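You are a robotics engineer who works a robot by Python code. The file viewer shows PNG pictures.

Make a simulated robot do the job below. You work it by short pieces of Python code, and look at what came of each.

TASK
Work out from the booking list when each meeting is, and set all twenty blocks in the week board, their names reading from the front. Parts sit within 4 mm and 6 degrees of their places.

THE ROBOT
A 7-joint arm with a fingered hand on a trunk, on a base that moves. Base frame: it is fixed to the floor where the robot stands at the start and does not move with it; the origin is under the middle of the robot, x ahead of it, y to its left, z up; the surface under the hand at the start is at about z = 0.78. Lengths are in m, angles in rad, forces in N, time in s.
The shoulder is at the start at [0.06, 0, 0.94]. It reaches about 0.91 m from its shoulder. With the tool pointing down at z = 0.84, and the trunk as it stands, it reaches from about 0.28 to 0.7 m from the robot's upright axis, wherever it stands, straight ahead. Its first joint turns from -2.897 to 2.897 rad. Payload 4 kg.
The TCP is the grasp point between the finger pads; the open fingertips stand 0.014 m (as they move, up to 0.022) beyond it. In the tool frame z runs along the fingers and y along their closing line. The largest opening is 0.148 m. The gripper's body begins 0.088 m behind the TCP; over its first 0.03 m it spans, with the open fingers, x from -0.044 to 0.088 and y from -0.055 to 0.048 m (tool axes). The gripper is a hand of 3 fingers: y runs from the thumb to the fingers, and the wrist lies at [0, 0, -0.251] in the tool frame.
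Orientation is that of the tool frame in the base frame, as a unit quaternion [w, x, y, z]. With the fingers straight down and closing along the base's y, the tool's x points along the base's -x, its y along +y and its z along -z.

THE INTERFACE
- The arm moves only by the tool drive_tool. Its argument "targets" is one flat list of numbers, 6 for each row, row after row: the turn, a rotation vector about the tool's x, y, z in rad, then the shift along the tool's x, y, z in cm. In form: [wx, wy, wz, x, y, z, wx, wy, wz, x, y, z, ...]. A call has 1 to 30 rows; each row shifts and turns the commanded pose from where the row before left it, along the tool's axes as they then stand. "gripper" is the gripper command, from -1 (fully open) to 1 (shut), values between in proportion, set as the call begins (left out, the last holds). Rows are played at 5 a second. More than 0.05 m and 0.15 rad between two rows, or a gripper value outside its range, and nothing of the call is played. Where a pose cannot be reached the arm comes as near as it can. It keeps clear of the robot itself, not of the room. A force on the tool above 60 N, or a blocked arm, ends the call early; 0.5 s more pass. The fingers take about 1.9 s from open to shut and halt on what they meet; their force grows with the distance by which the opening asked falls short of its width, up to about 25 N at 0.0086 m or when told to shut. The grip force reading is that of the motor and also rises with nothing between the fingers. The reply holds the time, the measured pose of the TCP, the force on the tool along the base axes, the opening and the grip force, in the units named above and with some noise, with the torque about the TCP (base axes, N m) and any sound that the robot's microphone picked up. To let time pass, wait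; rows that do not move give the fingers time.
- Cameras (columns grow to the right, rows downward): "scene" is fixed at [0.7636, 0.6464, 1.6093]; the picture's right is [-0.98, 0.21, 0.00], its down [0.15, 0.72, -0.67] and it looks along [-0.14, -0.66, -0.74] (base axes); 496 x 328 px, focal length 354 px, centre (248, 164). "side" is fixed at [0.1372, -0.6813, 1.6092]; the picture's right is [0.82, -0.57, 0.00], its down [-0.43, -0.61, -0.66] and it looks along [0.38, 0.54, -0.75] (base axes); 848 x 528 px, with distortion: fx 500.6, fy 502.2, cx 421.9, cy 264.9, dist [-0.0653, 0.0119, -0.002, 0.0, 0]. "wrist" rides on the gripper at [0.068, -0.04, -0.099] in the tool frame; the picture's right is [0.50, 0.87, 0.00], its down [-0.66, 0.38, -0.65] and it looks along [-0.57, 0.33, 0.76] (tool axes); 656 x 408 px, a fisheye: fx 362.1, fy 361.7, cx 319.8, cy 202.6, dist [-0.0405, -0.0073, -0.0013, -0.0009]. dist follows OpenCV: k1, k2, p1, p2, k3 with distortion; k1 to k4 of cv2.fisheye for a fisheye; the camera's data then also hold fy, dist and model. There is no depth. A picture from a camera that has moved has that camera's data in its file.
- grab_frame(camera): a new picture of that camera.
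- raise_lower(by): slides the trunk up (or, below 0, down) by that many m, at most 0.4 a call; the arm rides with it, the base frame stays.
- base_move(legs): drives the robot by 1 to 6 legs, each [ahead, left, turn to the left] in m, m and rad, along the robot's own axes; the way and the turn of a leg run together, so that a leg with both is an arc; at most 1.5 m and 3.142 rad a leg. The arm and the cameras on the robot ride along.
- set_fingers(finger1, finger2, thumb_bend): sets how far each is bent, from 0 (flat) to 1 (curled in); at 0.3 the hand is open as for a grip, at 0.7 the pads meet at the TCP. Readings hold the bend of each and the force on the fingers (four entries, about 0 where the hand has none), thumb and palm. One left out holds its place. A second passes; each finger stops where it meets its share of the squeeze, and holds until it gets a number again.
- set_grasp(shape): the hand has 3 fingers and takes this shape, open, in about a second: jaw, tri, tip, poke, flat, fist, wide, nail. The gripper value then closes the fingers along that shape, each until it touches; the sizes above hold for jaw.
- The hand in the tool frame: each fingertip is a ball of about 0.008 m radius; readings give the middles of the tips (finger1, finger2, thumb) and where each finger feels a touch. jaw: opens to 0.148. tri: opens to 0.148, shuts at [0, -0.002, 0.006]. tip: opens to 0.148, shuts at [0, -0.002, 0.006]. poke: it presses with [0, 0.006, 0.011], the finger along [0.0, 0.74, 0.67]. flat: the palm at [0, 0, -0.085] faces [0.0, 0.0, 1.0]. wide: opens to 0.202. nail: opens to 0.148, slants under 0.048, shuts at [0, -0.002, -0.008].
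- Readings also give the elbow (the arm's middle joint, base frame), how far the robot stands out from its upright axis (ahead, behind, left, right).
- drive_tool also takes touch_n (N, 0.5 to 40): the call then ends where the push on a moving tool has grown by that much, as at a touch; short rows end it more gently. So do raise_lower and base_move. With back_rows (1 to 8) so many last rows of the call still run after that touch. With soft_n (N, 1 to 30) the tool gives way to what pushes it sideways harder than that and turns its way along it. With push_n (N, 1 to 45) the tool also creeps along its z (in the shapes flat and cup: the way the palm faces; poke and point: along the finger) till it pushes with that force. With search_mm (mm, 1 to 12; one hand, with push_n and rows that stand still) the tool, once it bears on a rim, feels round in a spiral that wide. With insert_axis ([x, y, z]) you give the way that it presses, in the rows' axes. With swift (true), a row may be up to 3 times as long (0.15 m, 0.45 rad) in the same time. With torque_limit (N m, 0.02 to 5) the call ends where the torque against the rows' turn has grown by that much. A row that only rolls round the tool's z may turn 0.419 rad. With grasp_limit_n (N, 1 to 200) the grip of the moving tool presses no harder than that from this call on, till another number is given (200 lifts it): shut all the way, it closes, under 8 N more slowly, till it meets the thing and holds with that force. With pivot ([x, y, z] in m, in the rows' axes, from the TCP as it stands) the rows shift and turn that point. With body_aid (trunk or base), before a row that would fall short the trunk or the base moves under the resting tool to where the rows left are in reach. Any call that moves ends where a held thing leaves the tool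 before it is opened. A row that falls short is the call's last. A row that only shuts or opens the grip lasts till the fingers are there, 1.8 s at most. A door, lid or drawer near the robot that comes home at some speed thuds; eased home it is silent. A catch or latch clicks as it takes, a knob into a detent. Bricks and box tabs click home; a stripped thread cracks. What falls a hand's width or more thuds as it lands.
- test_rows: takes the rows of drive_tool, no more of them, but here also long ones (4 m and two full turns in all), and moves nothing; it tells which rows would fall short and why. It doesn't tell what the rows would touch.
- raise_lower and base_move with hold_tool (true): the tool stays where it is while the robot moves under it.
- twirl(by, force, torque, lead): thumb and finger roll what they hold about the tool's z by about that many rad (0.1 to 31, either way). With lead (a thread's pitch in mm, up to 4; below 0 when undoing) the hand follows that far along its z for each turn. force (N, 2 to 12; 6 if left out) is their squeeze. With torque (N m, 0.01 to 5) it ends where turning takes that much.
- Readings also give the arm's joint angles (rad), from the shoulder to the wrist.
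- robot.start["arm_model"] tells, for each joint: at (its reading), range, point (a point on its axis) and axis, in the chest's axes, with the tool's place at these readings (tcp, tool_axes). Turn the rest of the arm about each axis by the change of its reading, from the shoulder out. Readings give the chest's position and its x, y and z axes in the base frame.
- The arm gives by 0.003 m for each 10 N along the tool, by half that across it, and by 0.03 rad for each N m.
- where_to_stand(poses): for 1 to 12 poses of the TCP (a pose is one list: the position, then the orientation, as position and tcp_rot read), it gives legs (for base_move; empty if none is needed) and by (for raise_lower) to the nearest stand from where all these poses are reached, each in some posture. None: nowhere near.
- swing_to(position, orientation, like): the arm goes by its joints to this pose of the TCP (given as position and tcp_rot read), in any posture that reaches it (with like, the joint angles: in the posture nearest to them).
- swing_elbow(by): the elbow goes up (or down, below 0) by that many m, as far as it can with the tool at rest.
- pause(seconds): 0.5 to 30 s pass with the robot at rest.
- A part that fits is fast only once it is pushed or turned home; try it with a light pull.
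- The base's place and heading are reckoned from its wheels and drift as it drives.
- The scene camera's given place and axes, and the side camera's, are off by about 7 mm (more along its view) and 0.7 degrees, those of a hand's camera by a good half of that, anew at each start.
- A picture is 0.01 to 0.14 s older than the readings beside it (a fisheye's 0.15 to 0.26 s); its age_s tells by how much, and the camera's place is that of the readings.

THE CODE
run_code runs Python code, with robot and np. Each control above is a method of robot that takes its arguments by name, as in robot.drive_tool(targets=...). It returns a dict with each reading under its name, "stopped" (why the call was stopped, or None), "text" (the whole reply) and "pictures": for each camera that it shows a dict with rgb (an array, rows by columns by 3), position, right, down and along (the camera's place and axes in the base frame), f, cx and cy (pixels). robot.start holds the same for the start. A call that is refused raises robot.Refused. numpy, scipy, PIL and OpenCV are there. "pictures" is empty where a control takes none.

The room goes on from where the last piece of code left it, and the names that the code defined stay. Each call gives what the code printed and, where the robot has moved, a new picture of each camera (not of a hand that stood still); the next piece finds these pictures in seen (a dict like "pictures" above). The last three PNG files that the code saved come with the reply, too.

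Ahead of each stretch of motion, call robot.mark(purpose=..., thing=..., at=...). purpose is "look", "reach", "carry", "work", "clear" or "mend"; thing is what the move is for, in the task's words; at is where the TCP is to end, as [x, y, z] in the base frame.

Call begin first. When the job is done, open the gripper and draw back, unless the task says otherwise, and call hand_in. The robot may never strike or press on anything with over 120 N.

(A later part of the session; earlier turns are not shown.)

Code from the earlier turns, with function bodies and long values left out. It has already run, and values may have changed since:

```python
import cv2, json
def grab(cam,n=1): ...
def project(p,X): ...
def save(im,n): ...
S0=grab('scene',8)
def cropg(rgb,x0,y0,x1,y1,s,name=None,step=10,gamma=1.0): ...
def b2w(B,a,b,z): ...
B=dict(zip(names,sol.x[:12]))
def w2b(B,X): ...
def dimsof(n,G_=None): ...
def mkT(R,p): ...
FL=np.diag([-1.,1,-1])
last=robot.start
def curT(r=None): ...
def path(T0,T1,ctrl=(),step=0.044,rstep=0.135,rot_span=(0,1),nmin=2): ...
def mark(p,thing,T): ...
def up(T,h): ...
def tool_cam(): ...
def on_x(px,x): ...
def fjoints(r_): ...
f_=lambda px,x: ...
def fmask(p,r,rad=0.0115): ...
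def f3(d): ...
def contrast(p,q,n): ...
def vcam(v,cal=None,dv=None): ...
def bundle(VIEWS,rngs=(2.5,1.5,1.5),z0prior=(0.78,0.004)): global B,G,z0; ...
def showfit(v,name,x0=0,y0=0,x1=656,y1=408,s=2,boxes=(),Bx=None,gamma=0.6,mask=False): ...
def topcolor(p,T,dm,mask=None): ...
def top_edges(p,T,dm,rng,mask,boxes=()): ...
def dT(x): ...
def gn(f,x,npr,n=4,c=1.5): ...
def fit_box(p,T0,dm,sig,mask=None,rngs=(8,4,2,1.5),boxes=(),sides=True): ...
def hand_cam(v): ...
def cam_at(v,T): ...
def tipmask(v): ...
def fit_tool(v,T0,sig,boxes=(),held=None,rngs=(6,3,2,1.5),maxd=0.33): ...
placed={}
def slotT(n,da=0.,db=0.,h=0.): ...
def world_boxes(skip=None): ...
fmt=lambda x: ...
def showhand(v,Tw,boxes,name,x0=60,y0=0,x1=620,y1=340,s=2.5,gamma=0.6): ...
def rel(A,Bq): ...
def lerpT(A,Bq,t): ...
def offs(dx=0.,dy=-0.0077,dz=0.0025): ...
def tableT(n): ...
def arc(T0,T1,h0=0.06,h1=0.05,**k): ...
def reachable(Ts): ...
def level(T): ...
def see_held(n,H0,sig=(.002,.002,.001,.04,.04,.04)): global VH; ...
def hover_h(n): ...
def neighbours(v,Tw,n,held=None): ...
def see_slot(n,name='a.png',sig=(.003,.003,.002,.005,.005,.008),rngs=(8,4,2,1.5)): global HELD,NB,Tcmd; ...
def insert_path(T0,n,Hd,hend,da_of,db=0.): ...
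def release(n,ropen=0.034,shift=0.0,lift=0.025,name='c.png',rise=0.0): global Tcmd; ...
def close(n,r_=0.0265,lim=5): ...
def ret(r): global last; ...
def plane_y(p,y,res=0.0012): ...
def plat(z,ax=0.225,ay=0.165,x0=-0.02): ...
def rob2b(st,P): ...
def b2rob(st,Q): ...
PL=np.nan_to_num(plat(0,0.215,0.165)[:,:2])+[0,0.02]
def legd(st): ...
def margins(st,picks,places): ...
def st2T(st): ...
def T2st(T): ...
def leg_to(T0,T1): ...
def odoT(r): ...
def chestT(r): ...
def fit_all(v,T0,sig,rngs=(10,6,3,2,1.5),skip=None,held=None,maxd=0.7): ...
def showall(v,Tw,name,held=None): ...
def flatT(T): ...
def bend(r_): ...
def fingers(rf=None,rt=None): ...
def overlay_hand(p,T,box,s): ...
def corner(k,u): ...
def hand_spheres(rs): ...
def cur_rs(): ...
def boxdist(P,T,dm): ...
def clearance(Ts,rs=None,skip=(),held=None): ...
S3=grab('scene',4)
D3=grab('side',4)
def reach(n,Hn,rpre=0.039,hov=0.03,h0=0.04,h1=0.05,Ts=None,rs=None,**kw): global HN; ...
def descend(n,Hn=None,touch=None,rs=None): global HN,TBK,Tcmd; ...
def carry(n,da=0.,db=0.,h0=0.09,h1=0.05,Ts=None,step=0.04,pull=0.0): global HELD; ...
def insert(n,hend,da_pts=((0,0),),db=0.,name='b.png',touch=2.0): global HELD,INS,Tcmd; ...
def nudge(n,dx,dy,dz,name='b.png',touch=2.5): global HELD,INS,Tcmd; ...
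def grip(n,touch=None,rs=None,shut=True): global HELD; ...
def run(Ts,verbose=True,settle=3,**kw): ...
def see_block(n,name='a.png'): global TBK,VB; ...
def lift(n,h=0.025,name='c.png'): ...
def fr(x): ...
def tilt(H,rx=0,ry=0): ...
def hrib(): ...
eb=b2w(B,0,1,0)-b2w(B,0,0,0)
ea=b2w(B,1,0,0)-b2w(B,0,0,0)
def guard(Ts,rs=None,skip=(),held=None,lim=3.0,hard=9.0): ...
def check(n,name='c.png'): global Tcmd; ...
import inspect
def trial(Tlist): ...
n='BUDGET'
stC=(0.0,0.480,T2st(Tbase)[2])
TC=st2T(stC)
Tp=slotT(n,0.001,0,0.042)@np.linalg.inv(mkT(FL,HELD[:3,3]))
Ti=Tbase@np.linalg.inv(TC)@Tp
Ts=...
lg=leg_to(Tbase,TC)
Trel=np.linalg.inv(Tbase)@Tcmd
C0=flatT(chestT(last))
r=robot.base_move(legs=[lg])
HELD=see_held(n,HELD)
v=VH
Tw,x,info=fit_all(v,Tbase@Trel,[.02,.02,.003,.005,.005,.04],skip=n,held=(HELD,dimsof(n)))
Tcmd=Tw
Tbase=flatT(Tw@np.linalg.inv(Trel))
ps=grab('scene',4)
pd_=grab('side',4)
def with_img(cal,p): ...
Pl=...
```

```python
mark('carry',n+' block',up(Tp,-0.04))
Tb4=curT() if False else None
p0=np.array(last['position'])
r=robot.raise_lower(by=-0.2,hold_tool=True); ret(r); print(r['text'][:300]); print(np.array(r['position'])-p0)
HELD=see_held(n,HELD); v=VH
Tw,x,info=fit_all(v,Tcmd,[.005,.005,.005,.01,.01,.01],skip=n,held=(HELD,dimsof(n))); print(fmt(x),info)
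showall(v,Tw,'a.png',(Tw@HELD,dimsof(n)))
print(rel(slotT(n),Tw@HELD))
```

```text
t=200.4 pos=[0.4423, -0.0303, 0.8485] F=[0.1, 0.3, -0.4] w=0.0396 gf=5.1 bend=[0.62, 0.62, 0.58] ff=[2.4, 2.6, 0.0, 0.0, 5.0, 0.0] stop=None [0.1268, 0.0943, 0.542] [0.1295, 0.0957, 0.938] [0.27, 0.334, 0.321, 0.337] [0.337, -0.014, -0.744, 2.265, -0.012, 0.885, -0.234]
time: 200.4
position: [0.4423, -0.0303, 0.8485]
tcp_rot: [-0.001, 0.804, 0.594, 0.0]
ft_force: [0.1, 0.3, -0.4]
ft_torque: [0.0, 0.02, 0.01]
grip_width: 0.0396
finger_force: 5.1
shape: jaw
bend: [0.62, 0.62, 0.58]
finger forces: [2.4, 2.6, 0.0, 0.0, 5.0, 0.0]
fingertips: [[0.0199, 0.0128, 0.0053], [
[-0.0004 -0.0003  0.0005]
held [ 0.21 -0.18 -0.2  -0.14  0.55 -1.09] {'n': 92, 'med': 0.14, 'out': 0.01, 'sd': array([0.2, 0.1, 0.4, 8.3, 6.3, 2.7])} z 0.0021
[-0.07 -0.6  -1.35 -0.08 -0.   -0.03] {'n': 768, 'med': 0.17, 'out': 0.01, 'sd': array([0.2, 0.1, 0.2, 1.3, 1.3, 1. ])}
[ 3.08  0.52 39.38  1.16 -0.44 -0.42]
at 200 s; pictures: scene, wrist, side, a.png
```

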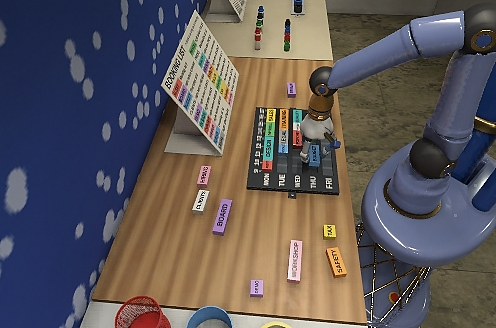

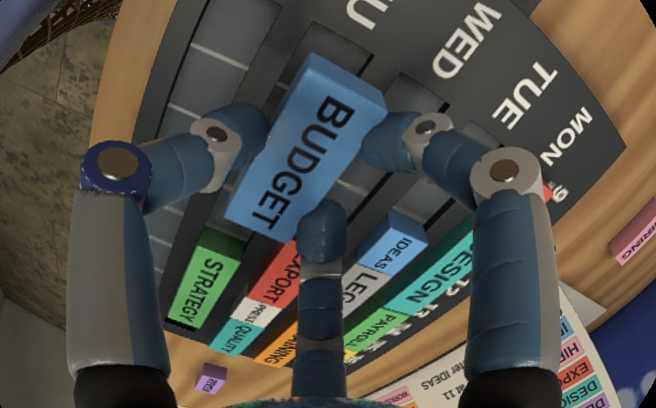

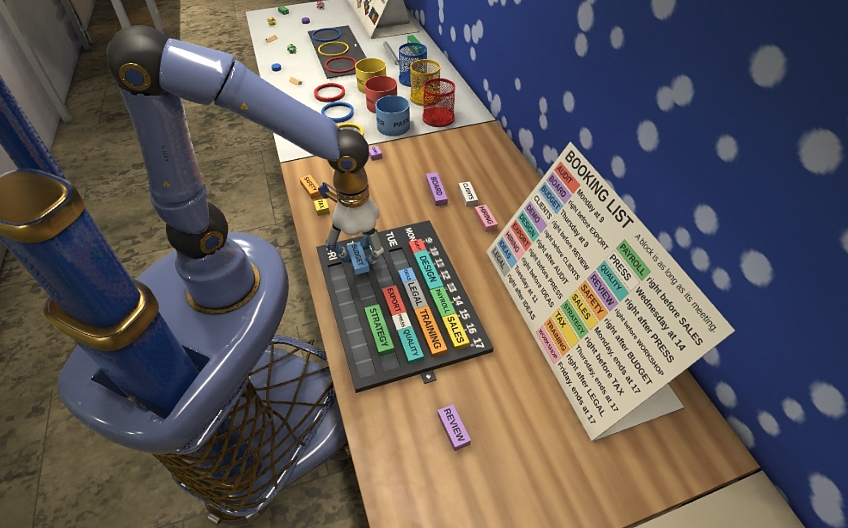

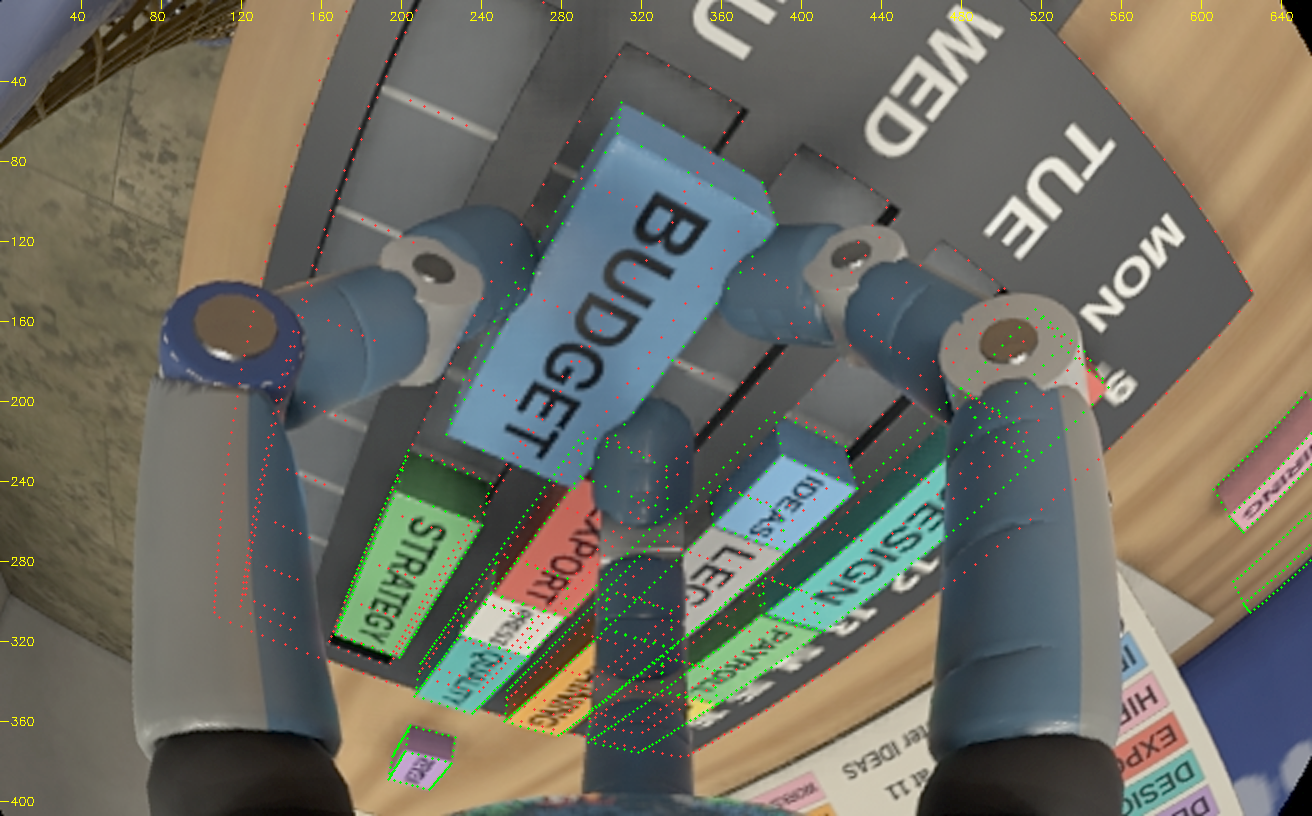

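```python
Tcmd=Tw
Tq=slotT(n,0.0015,0,0.016)@np.linalg.inv(HELD)
Ts=path(Tcmd,Tq,step=0.012); reachable(Ts)
mark('carry',n+' block',up(Tq,-0.015)); r=run(Ts)
see_slot(n)
```

```text
t=201.5 pos=[0.4432, -0.0311, 0.8243] F=[0.0, -0.2, 0.0] w=0.0396 gf=5.1 bend=[0.62, 0.62, 0.58] ff=[2.1, 2.3, 0.0, 0.1, 4.5, 0.0] stop=None err mm [-2.7 -3.6  0.4] deg [-0.05  0.1  -0.16]
held [-0.19  0.05  0.1   0.19  0.23  0.47] {'n': 91, 'med': 0.16, 'out': 0.0, 'sd': array([0.2, 0.1, 0.4, 8.3, 6.2, 2.8])} z 0.002
tool [-0.25 -0.03  0.23  0.13 -0.14  0.09] {'n': 138, 'med': 0.16, 'out': 0.06, 'sd': array([0.2, 0.1, 0.2, 2. , 2.3, 1.6])}
block in slot frame [ 1.56  0.01 15.9   0.05  0.1   0.38]
at 202 s; pictures: scene, wrist, side, a.png
```

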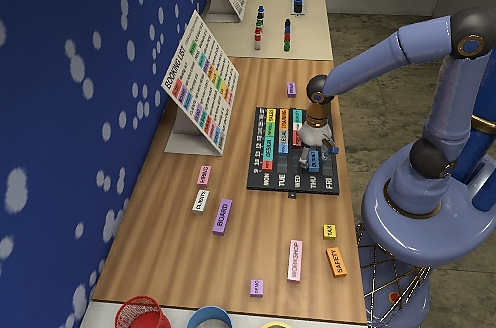

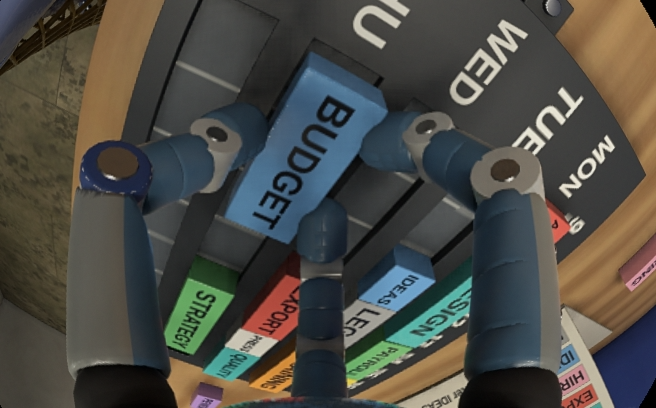

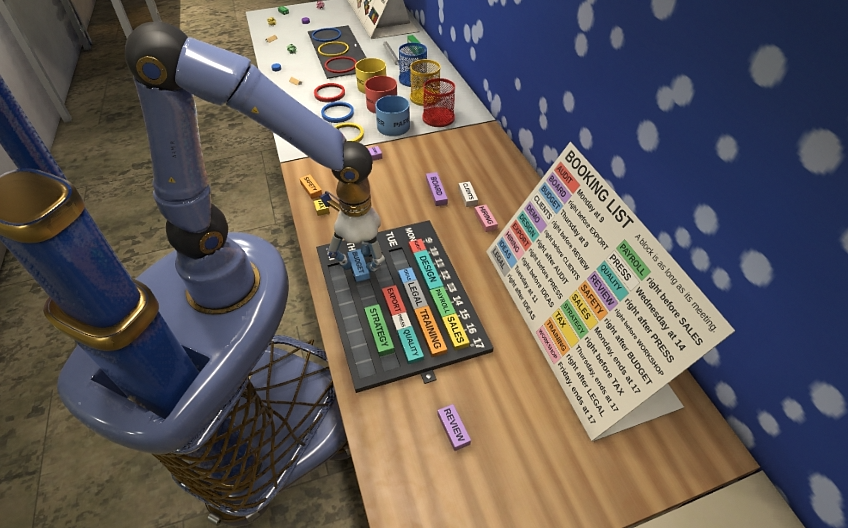

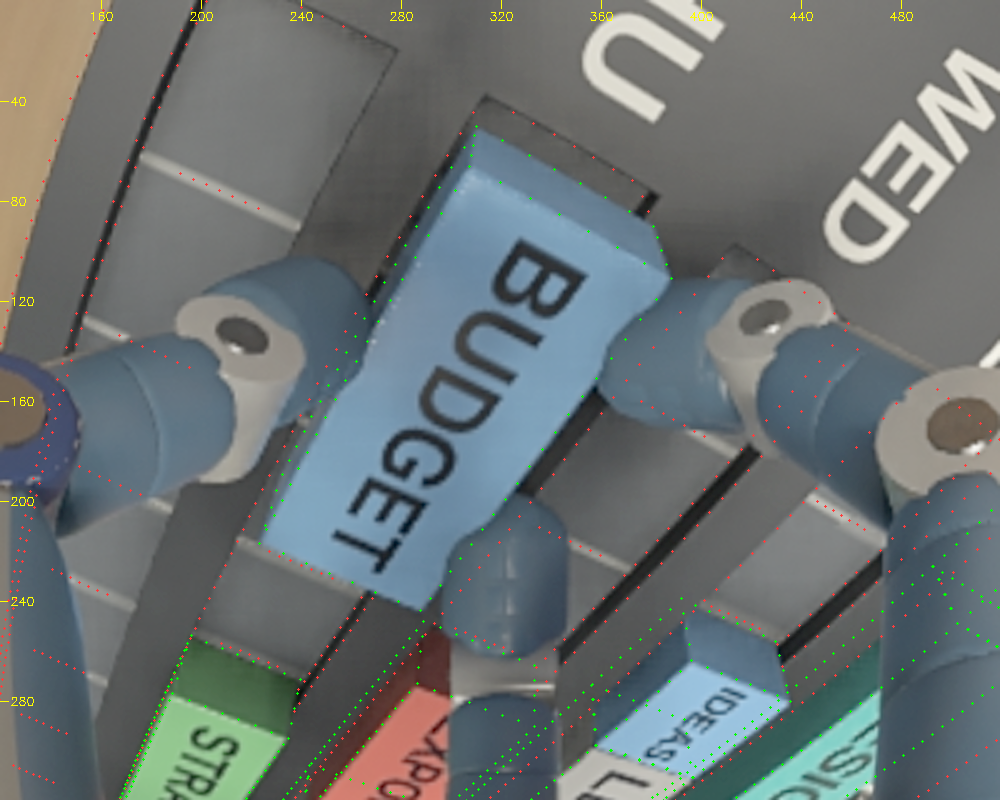

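```python
print(hrib())
insert(n,hrib()+0.0005,[(6.0,1.2),(2.5,-0.6)],db=0.0)
```

```text
0.0010731039886248844
t=203.8 pos=[0.4428, -0.0283, 0.8082] F=[-1.0, -0.5, 0.1] w=0.0396 gf=5.0 bend=[0.62, 0.62, 0.58] ff=[2.2, 2.5, 0.0, 0.0, 5.5, 0.0] stop=stopped in row 9: the force on the tool changed by as much as was asked; the commanded pose now lies on the row's line, as far along as the tool got err mm [-3.6 -2.6 -1.1] deg [ 0.03 -0.21 -0.1 ]
touch [[0.0204, 0.0066, 0.0043], [-0.0192, 0.0071, 0.0052], [0.0002, -0.0236, 0.0069]]
held [ 0.08  0.03  0.12  0.27 -0.1   0.01] {'n': 63, 'med': 0.11, 'out': 0.0, 'sd': array([ 0.3,  0.1,  0.5, 14.5,  8. ,  2.9])}
tool [ 0.12  0.27  1.21 -0.04  0.1   0.06] {'n': 166, 'med': 0.18, 'out': 0.05, 'sd': array([0.2, 0.1, 0.2, 1.8, 2.1, 1.4])}
block in slot frame [-0.66  0.27  0.47  0.31  0.   -0.06]
at 204 s; pictures: scene, wrist, side, b.png
```

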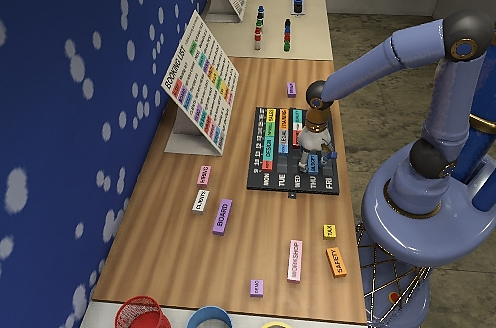

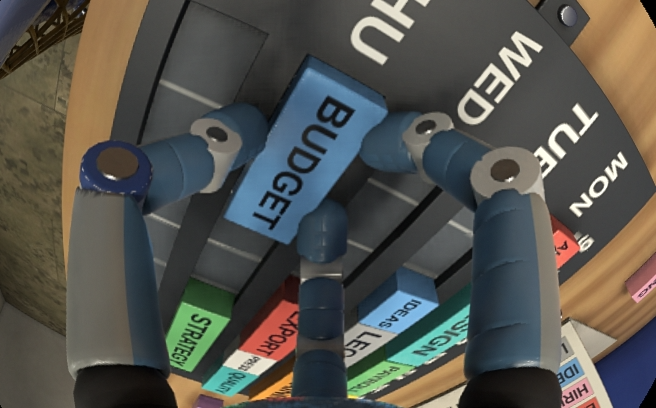

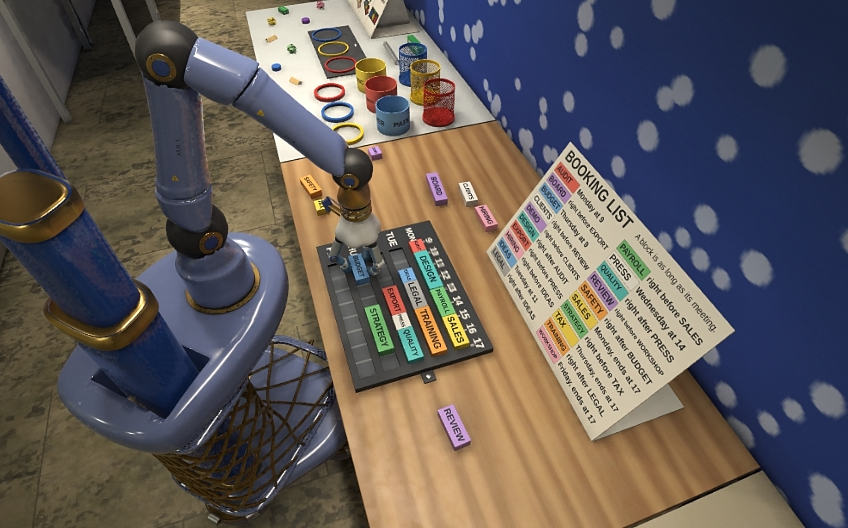

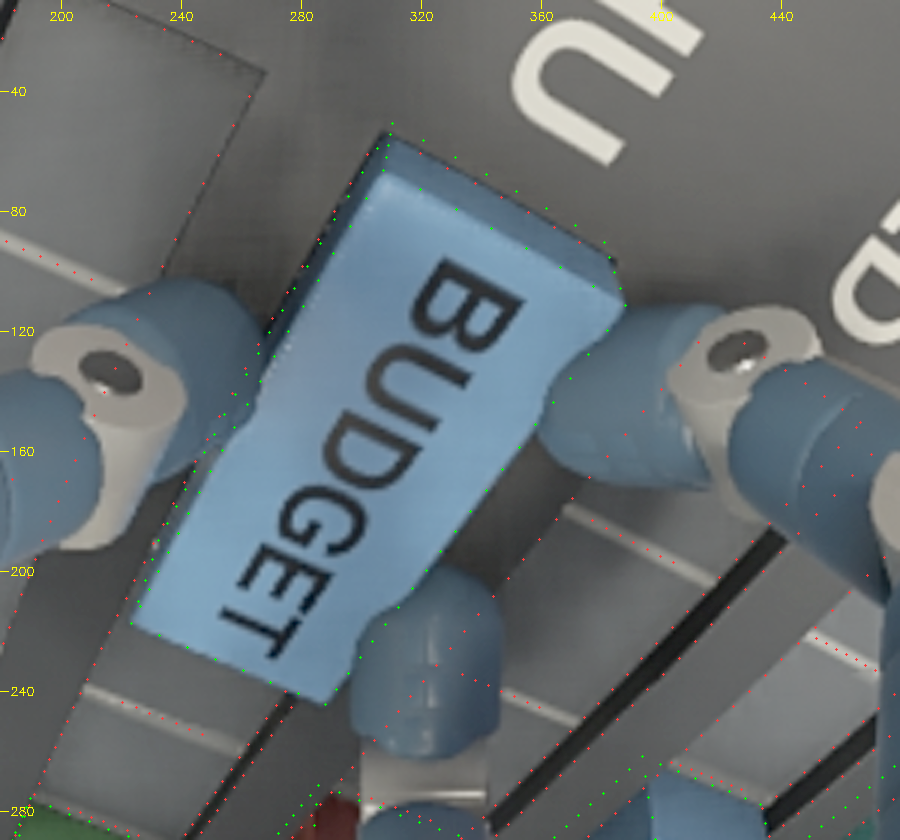

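```python
TXY=Tcmd[:2,3].copy()
release(n,0.034,rise=0.001)
assert abs(rel(slotT(n),placed[n])[0])<2
n='HIRING'; HELD=None
reach(n,offs(dz=0.002),rpre=0.038,h0=0.035,h1=0.035)
print(last['joint angles'],last['chest position'])
```

```text
t=206.4 pos=[0.443, -0.0289, 0.8357] F=[0.7, 0.1, 0.1] w=0.0508 gf=0.2 bend=[0.56, 0.56, 0.56] ff=[0.1, 0.0, 0.0, 0.1, 0.0, 0.0] stop=None err mm [-3.7 -3.3  1.6] deg [-0.05 -0.14 -0.03]
tool [-0.05  0.48 -0.53 -0.06  0.    0.05] {'n': 168, 'med': 0.18, 'out': 0.05, 'sd': array([0.2, 0.2, 0.2, 1.9, 2.2, 1.6])}
PLACED BUDGET [-0.58 -0.41  0.18 -0.25 -0.   -0.07] {'n': 84, 'med': 0.08, 'out': 0.0, 'sd': array([ 0.2,  0.1,  0.6, 19. ,  9.4,  3.1])}
  if flat [-0.52 -0.39  0.04 -0.   -0.01 -0.07] 0.09 0.0
at grasp [-0.0303 -0.1798  0.8005] {'HIRING': 2.9, 'CLIENTS': 24.1, 'wall': 152.2}
clearance {'HIRING': 19.6, 'BUDGET': 20.3, 'list': 20.7, 'board': 28.3, 'wall': 152.2}
t=209.1 pos=[0.7722, -0.0605, 0.8332] F=[-0.9, 0.2, 0.0] w=0.0589 gf=0.0 bend=[0.54, 0.54, 0.54] ff=[0.1, 0.0, 0.0, 0.0, 0.1, 0.0] stop=None err mm [-3.6 -2.5  2.7] deg [-0.16  0.02 -0.23]
seen HIRING [ 0.7   0.82 -0.63 -0.04 -0.12 -0.43] {'n': 116, 'med': 0.12, 'out': 0.0, 'sd': array([0.1, 0.1, 0.3, 4.6, 4.2, 2.7])}
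[0.653, 1.0, -0.527, 0.787, 0.44, 1.436, -0.178] [0.1296, 0.0956, 0.938]
at 209 s; pictures: scene, wrist, side, c.png, a.png
```

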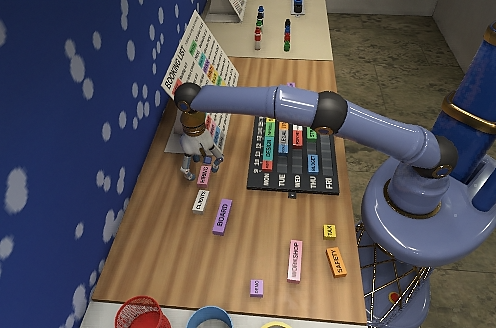

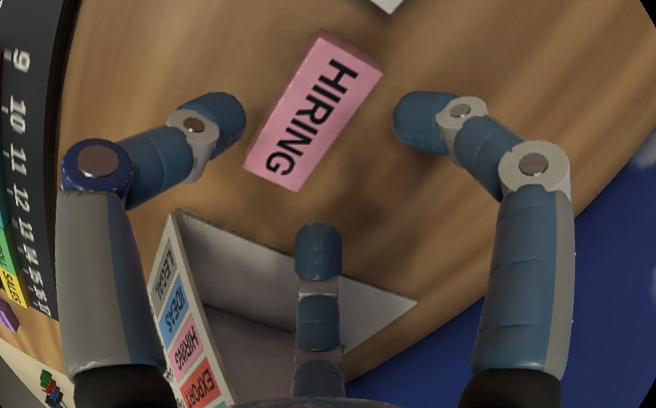

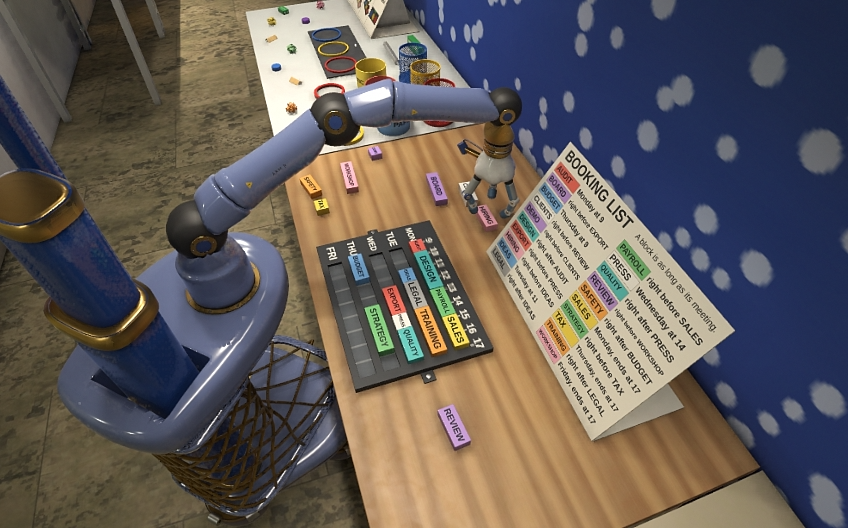

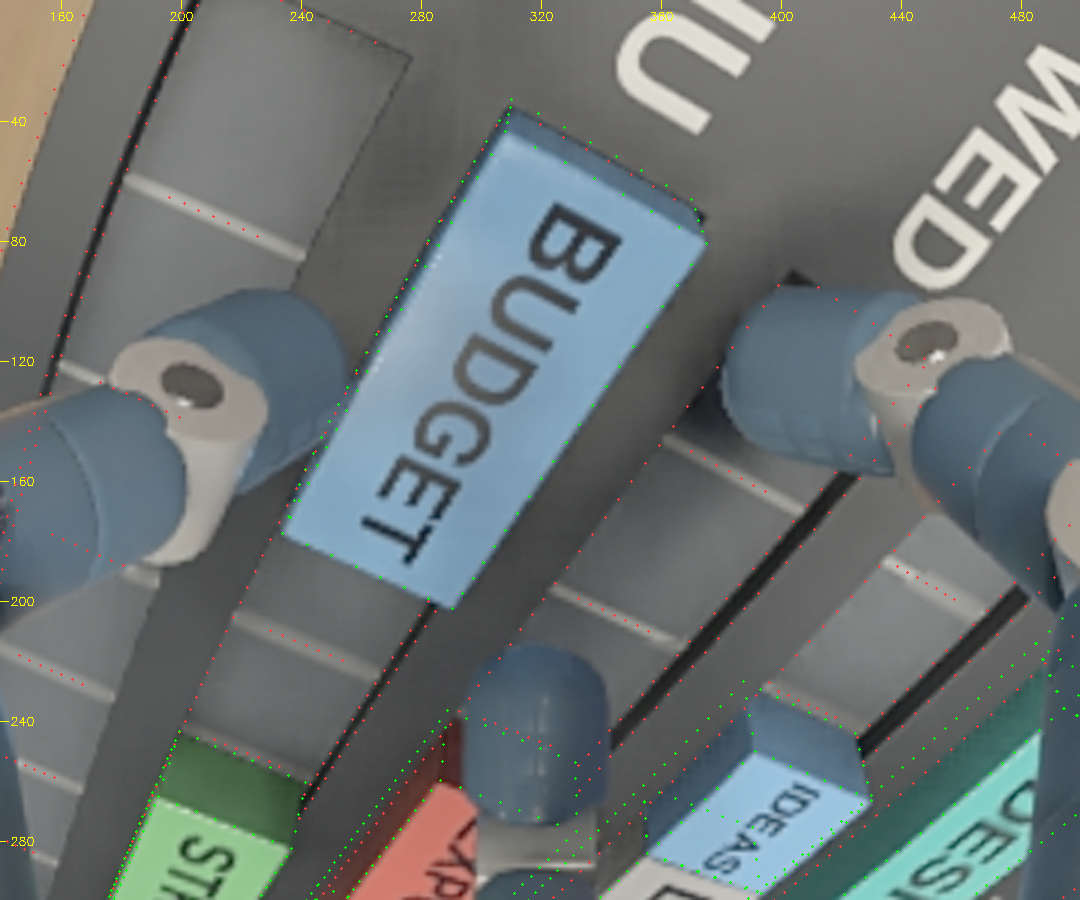

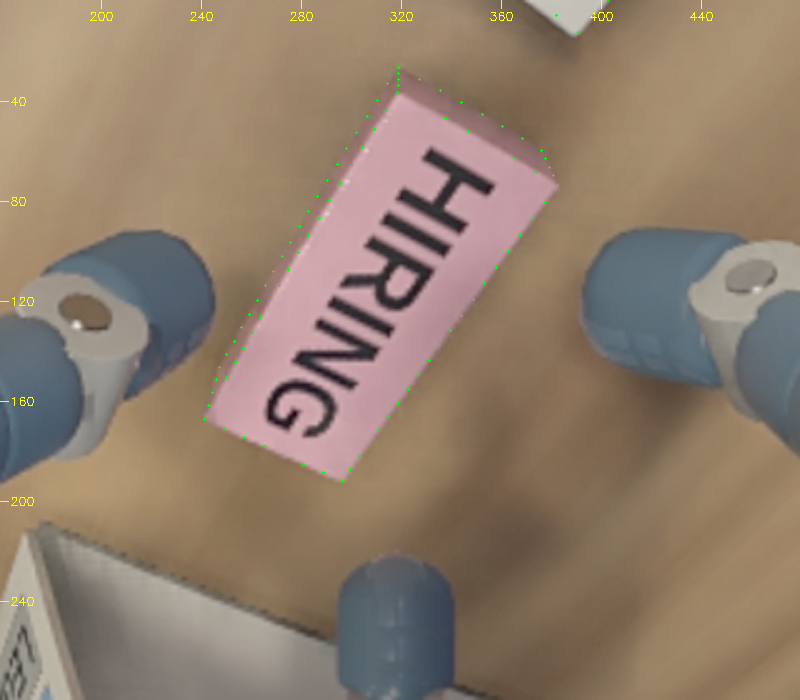

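```python
HN=offs(dz=0.0028)
grip(n)
carry(n,da=-0.0005,pull=0.01,h0=0.08,h1=0.04)
```

```text
clearance {'CLIENTS': 24.7, 'wall': 152.2}
t=210.6 pos=[0.7736, -0.0618, 0.8023] F=[0.3, -0.3, 0.4] w=0.0589 gf=0.0 bend=[0.54, 0.54, 0.54] ff=[0.0, 0.1, 0.1, 0.0, 0.0, 0.0] stop=None err mm [-2.2 -3.8  1. ] deg [-0.07  0.09 -0.21]
before closing [-0.47  0.44  0.81 -0.04 -0.13  0.09] {'n': 107, 'med': 0.13, 'out': 0.0, 'sd': array([0.1, 0.1, 0.3, 4.8, 4.1, 2.6])}
t=211.9 pos=[0.7736, -0.0618, 0.8022] F=[0.5, -0.5, 0.6] w=0.0428 gf=5.4 bend=[0.61, 0.61, 0.58] ff=[2.2, 2.0, 0.1, 0.0, 4.3, 0.0] stop=None err mm [-2.2 -3.8  0.9] deg [-0.07  0.09 -0.21]
tips [[0.0215, 0.0141, 0.0054], [-0.0224, 0.0123, 0.0045], [-0.0008, -0.0292, 0.0046]] touch [[0.0216, 0.0068, 0.0056], [-0.0223, 0.0071, 0.0048], [-0.0003, -0.023, 0.0051]]
held [-0.02 -0.52  1.82  0.87 -0.14 -0.25] {'n': 86, 'med': 0.16, 'out': 0.0, 'sd': array([0.2, 0.1, 0.4, 9. , 6.5, 2.7])} z 0.001
clearance {'IDEAS': 7.0, 'DESIGN': 13.6, 'AUDIT': 13.6, 'board': 17.8, 'list': 21.9, 'CLIENTS': 24.1, 'wall': 153.1}
t=214.6 pos=[0.5289, -0.0571, 0.8309] F=[-0.1, 0.2, 0.1] w=0.0421 gf=4.9 bend=[0.61, 0.61, 0.58] ff=[3.0, 2.5, 0.0, 0.0, 5.6, 0.0] stop=None err mm [-4.6 -2.  -1. ] deg [ 0.12  0.23 -0.14]
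tips [[0.0219, 0.014, 0.0047], [-0.0218, 0.0121, 0.0056], [-0.0008, -0.0292, 0.0046]] touch [[0.0223, 0.0069, 0.0054], [-0.0213, 0.0067, 0.0054], [0.0006, -0.0225, 0.0045]] [0.449, 0.314, -0.677, 1.99, 0.246, 0.922, -0.419] [0.13, 0.0965, 0.9385]
held [-0.08 -0.51  0.38 -0.36  0.42  0.59] {'n': 90, 'med': 0.13, 'out': 0.0, 'sd': array([0.2, 0.1, 0.3, 7.8, 6.3, 2.7])} z 0.0006
tool [ 0.11 -0.76  2.66  0.14  0.11  0.08] {'n': 167, 'med': 0.19, 'out': 0.0, 'sd': array([0.2, 0.2, 0.2, 1.8, 2.1, 1.2])}
block in slot frame [-0.7  -1.28 22.74  0.36  0.38  0.26]
  neighbour IDEAS [ 1.15 -0.53 -0.03 -0.    0.01 -0.06] was [ 1.15 -0.42] n 16 sd [1.  0.2]
at 215 s; pictures: scene, wrist, side, a.png
```

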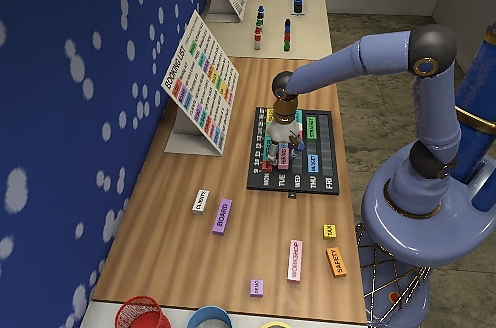

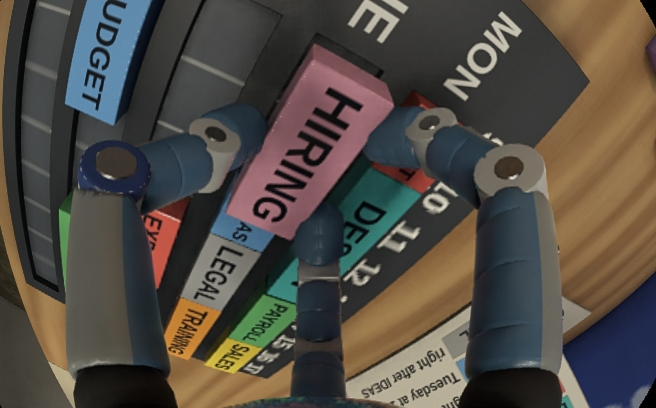

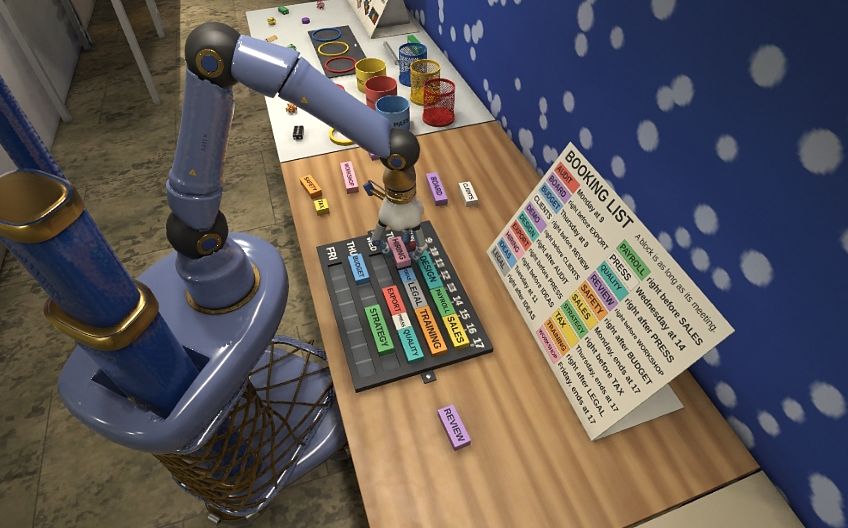

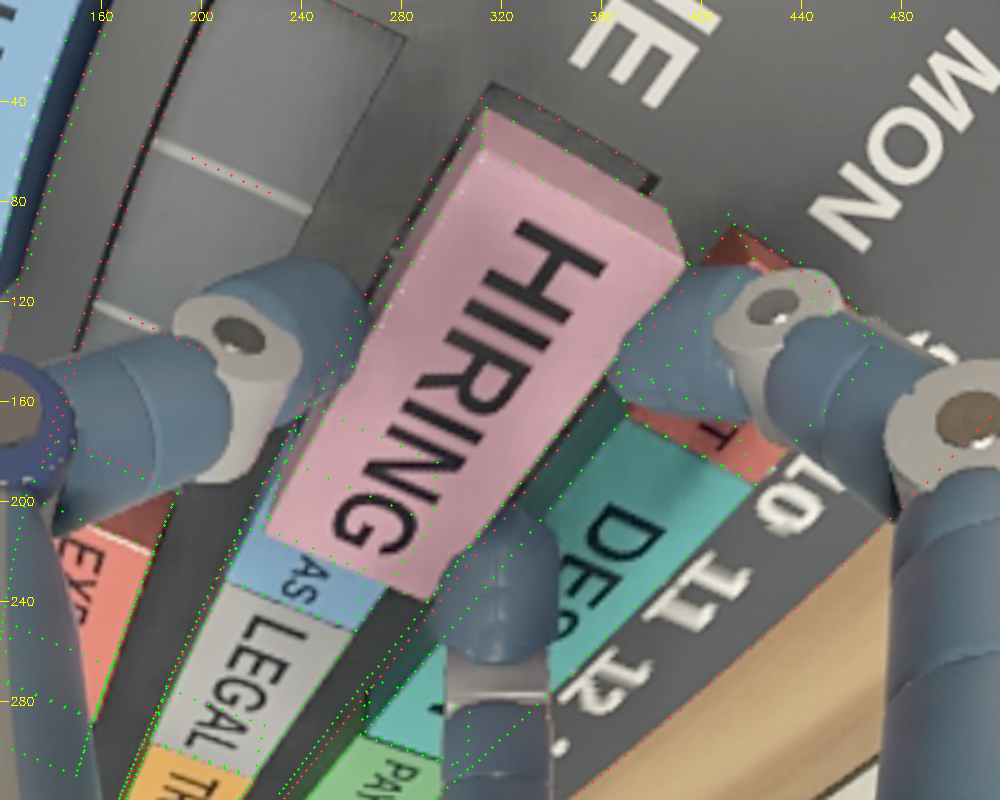

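```python
print(hrib())
insert(n,hrib()+0.0003,[(17,-0.4),(10,0.7)],db=-0.0004)
```

```text
0.0024979650135811674
t=216.8 pos=[0.5308, -0.0601, 0.8143] F=[0.0, -0.4, 0.5] w=0.0424 gf=5.2 bend=[0.61, 0.61, 0.58] ff=[3.1, 2.7, 0.0, 0.1, 5.7, 0.0] stop=stopped in row 8: the force on the tool changed by as much as was asked; the commanded pose now lies on the row's line, as far along as the tool got err mm [-3.2 -3.4  5.1] deg [-0.27 -0.42  0.2 ]
touch [[0.0223, 0.007, 0.005], [-0.0218, 0.0071, 0.0053], [0.0001, -0.0234, 0.0045]]
held [-0.04 -0.21  0.4   0.93  0.09  0.02] {'n': 64, 'med': 0.12, 'out': 0.0, 'sd': array([ 0.2,  0.1,  0.5, 14.2,  8. ,  2.9])}
tool [-0.49  1.45 -0.7  -0.37 -0.11 -0.25] {'n': 138, 'med': 0.2, 'out': 0.0, 'sd': array([0.2, 0.2, 0.2, 1.7, 1.8, 1.1])}
block in slot frame [ 1.19  1.65  6.93  1.3  -0.02  0.27]
at 217 s; pictures: scene, wrist, side, b.png
```

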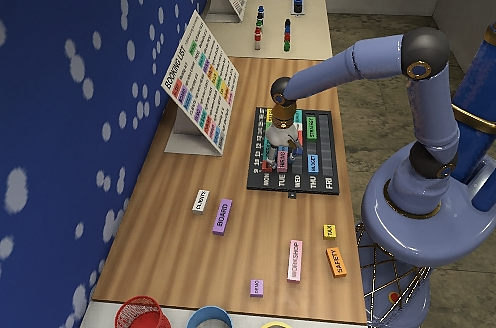

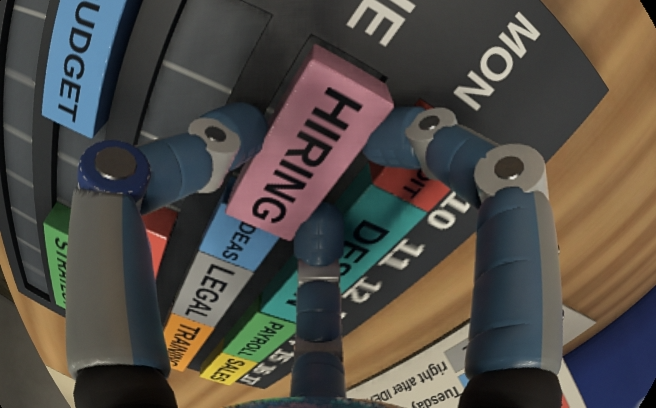

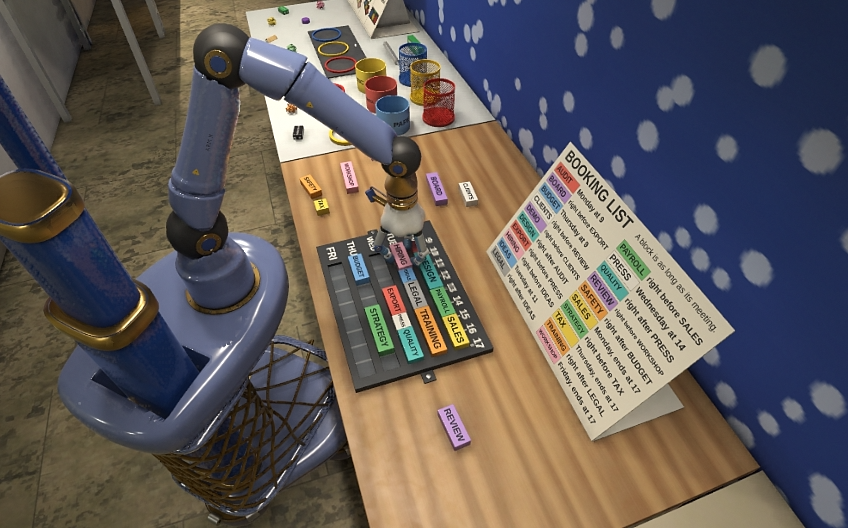

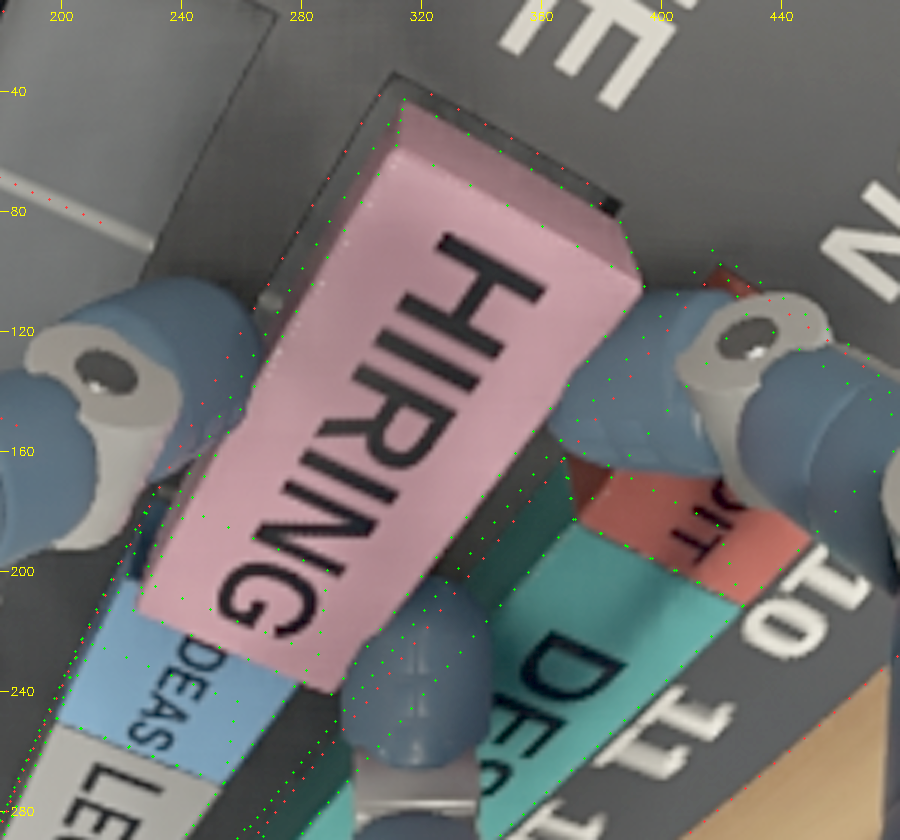

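```python
nudge(n,-0.4,-1.3,-4.2)
```

```text
t=218.4 pos=[0.5302, -0.0585, 0.8091] F=[-0.4, -0.1, -0.3] w=0.0421 gf=5.0 bend=[0.61, 0.61, 0.58] ff=[2.7, 2.7, 0.0, 0.1, 5.5, 0.1] stop=None err mm [-3.9 -1.7  0.3] deg [-0.06 -0.1  -0.05]
touch [[0.0227, 0.0076, 0.0047], [-0.022, 0.0064, 0.0046], [-0.0005, -0.0229, 0.0044]]
held [-0.19  0.1  -0.15 -0.76 -0.63 -0.03] {'n': 65, 'med': 0.09, 'out': 0.0, 'sd': array([ 0.2,  0.1,  0.5, 14.6,  8.2,  2.9])}
tool [ 0.43 -0.86 -0.51 -0.02 -0.05 -0.01] {'n': 140, 'med': 0.16, 'out': 0.0, 'sd': array([0.1, 0.2, 0.1, 1.6, 1.7, 1.1])}
block in slot frame [ 0.17 -0.4   3.09  0.56 -0.7   0.25]
at 218 s; pictures: scene, wrist, side, b.png
```

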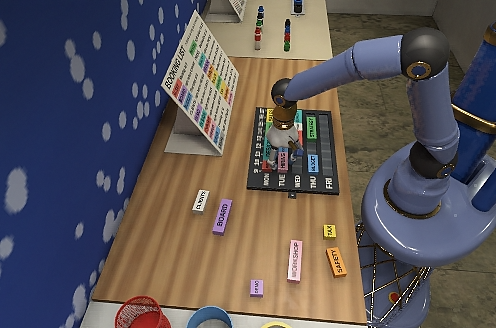

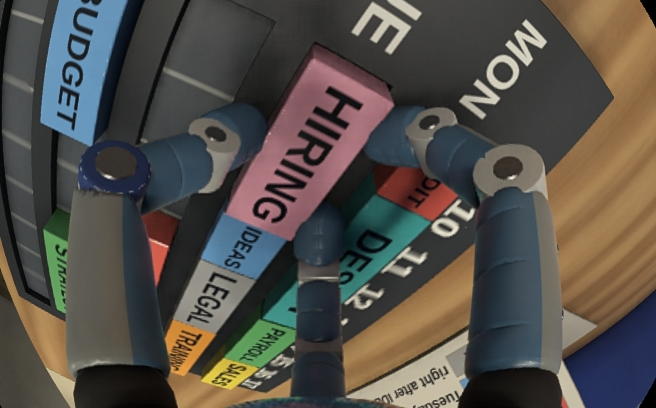

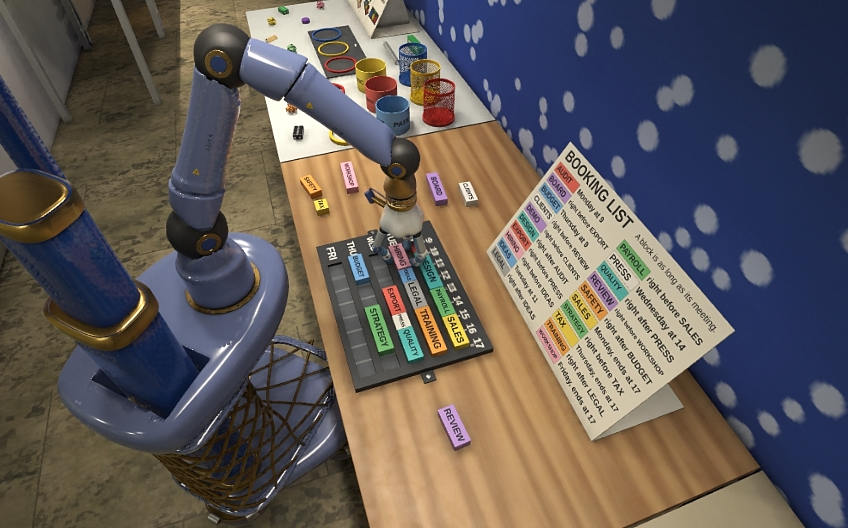

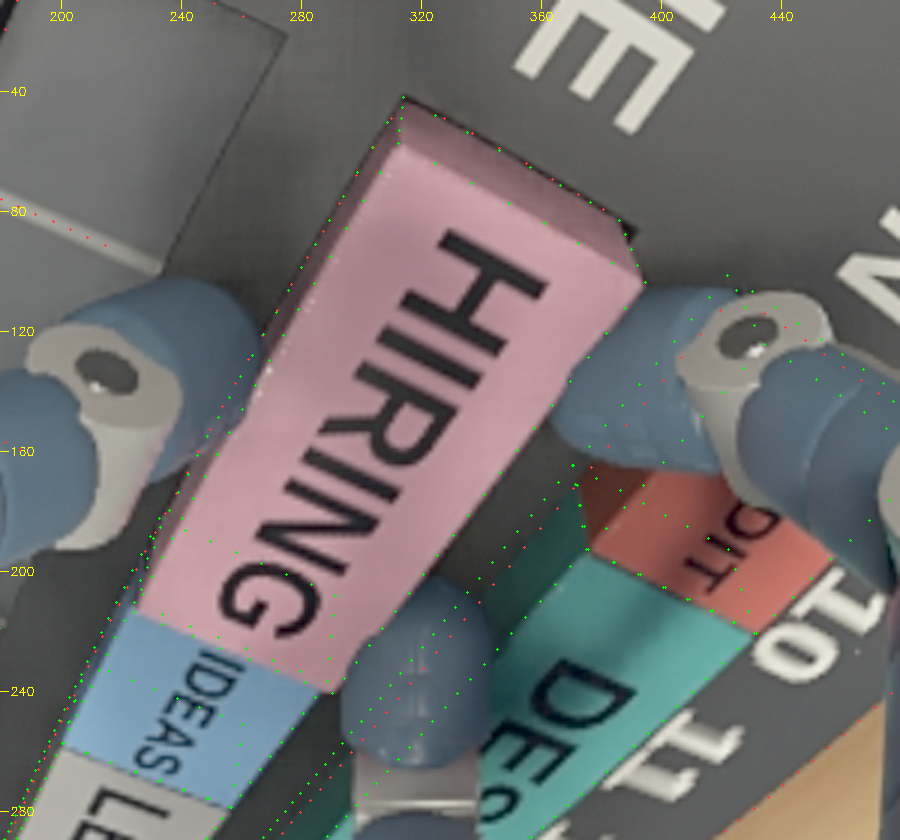

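```python
TXY=Tcmd[:2,3].copy()
release(n,0.032,shift=0.0005,rise=0.001)
n='BOARD'
for dx in (0.020,0.023,0.025,0.027):
    Hn=offs(dx=dx,dz=0.002); Tg=tableT(n)@np.linalg.inv(Hn); Tp=slotT(n,0.0006,0,0.002)@np.linalg.inv(Hn)
    print(dx,'pick',clearance([Tg,Tg],[0.038]*3,skip=(n,)),'place',clearance([Tp,Tp],[0.026,0.026,0.029],skip=(n,'board')),'open',clearance([Tp,Tp],[0.032]*3,skip=(n,'board')))
```

```text
t=220.1 pos=[0.53, -0.0594, 0.8361] F=[-1.3, -0.4, 0.3] w=0.0481 gf=0.0 bend=[0.58, 0.57, 0.57] ff=[0.0, 0.1, 0.0, 0.0, 0.0, 0.0] stop=None err mm [-2.9 -3.4  0.8] deg [-0.17 -0.07 -0.06]
tool [-1.14  0.65 -0.02  0.02 -0.01  0.04] {'n': 174, 'med': 0.23, 'out': 0.0, 'sd': array([0.2, 0.2, 0.2, 1.8, 2. , 1.3])}
PLACED HIRING [ 1.24  0.52  0.25 -0.32  0.29  0.03] {'n': 82, 'med': 0.07, 'out': 0.0, 'sd': array([ 0.2,  0.1,  0.6, 18.5,  9.7,  3.5])}
  if flat [ 1.33  0.57 -0.   -0.    0.01 -0.02] 0.08 0.0
  neighbour IDEAS [ 1.15 -0.48 -0.01 -0.    0.01 -0.12] was [ 1.15 -0.42] n 32 sd [1.  0.1]
0.02 pick {'CLIENTS': 17.5, 'wall': 227.2} place {'IDEAS': 1.0, 'BUDGET': 1.9, 'HIRING': 2.1, 'LEGAL': 2.7, 'EXPORT': 5.0, 'wall': 431.9} open {'IDEAS': -2.0, 'HIRING': -0.9, 'BUDGET': -0.9, 'LEGAL': 0.6, 'EXPORT': 2.8, 'wall': 431.9}
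0.023 pick {'CLIENTS': 17.5, 'wall': 227.5} place {'IDEAS': 1.0, 'HIRING': 2.1, 'EXPORT': 2.4, 'LEGAL': 2.6, 'BUDGET': 3.2, 'wall': 431.9} open {'IDEAS': -2.0, 'LEGAL': -1.1, 'HIRING': -0.9, 'BUDGET': 0.8, 'EXPORT': 1.1, 'wall': 431.9}
0.025 pick {'CLIENTS': 17.5, 'wall': 227.7} place {'EXPORT': 0.8, 'IDEAS': 1.0, 'HIRING': 2.1, 'LEGAL': 2.6, 'BUDGET': 4.4, 'wall': 431.9} open {'IDEAS': -2.0, 'LEGAL': -1.8, 'HIRING': -0.9, 'EXPORT': 0.4, 'BUDGET': 2.2, 'wall': 431.9}
0.027 pick {'CLIENTS': 17.5, 'wall': 227.9} place {'EXPORT': -0.7, 'IDEAS': 1.0, 'HIRING': 2.1, 'LEGAL': 2.1, 'BUDGET': 5.8, 'wall': 431.9} open {'LEGAL': -2.0, 'IDEAS': -2.0, 'HIRING': -0.9, 'EXPORT': 0.1, 'BUDGET': 3.8, 'wall': 431.9}
at 220 s; pictures: scene, wrist, side, c.png
```

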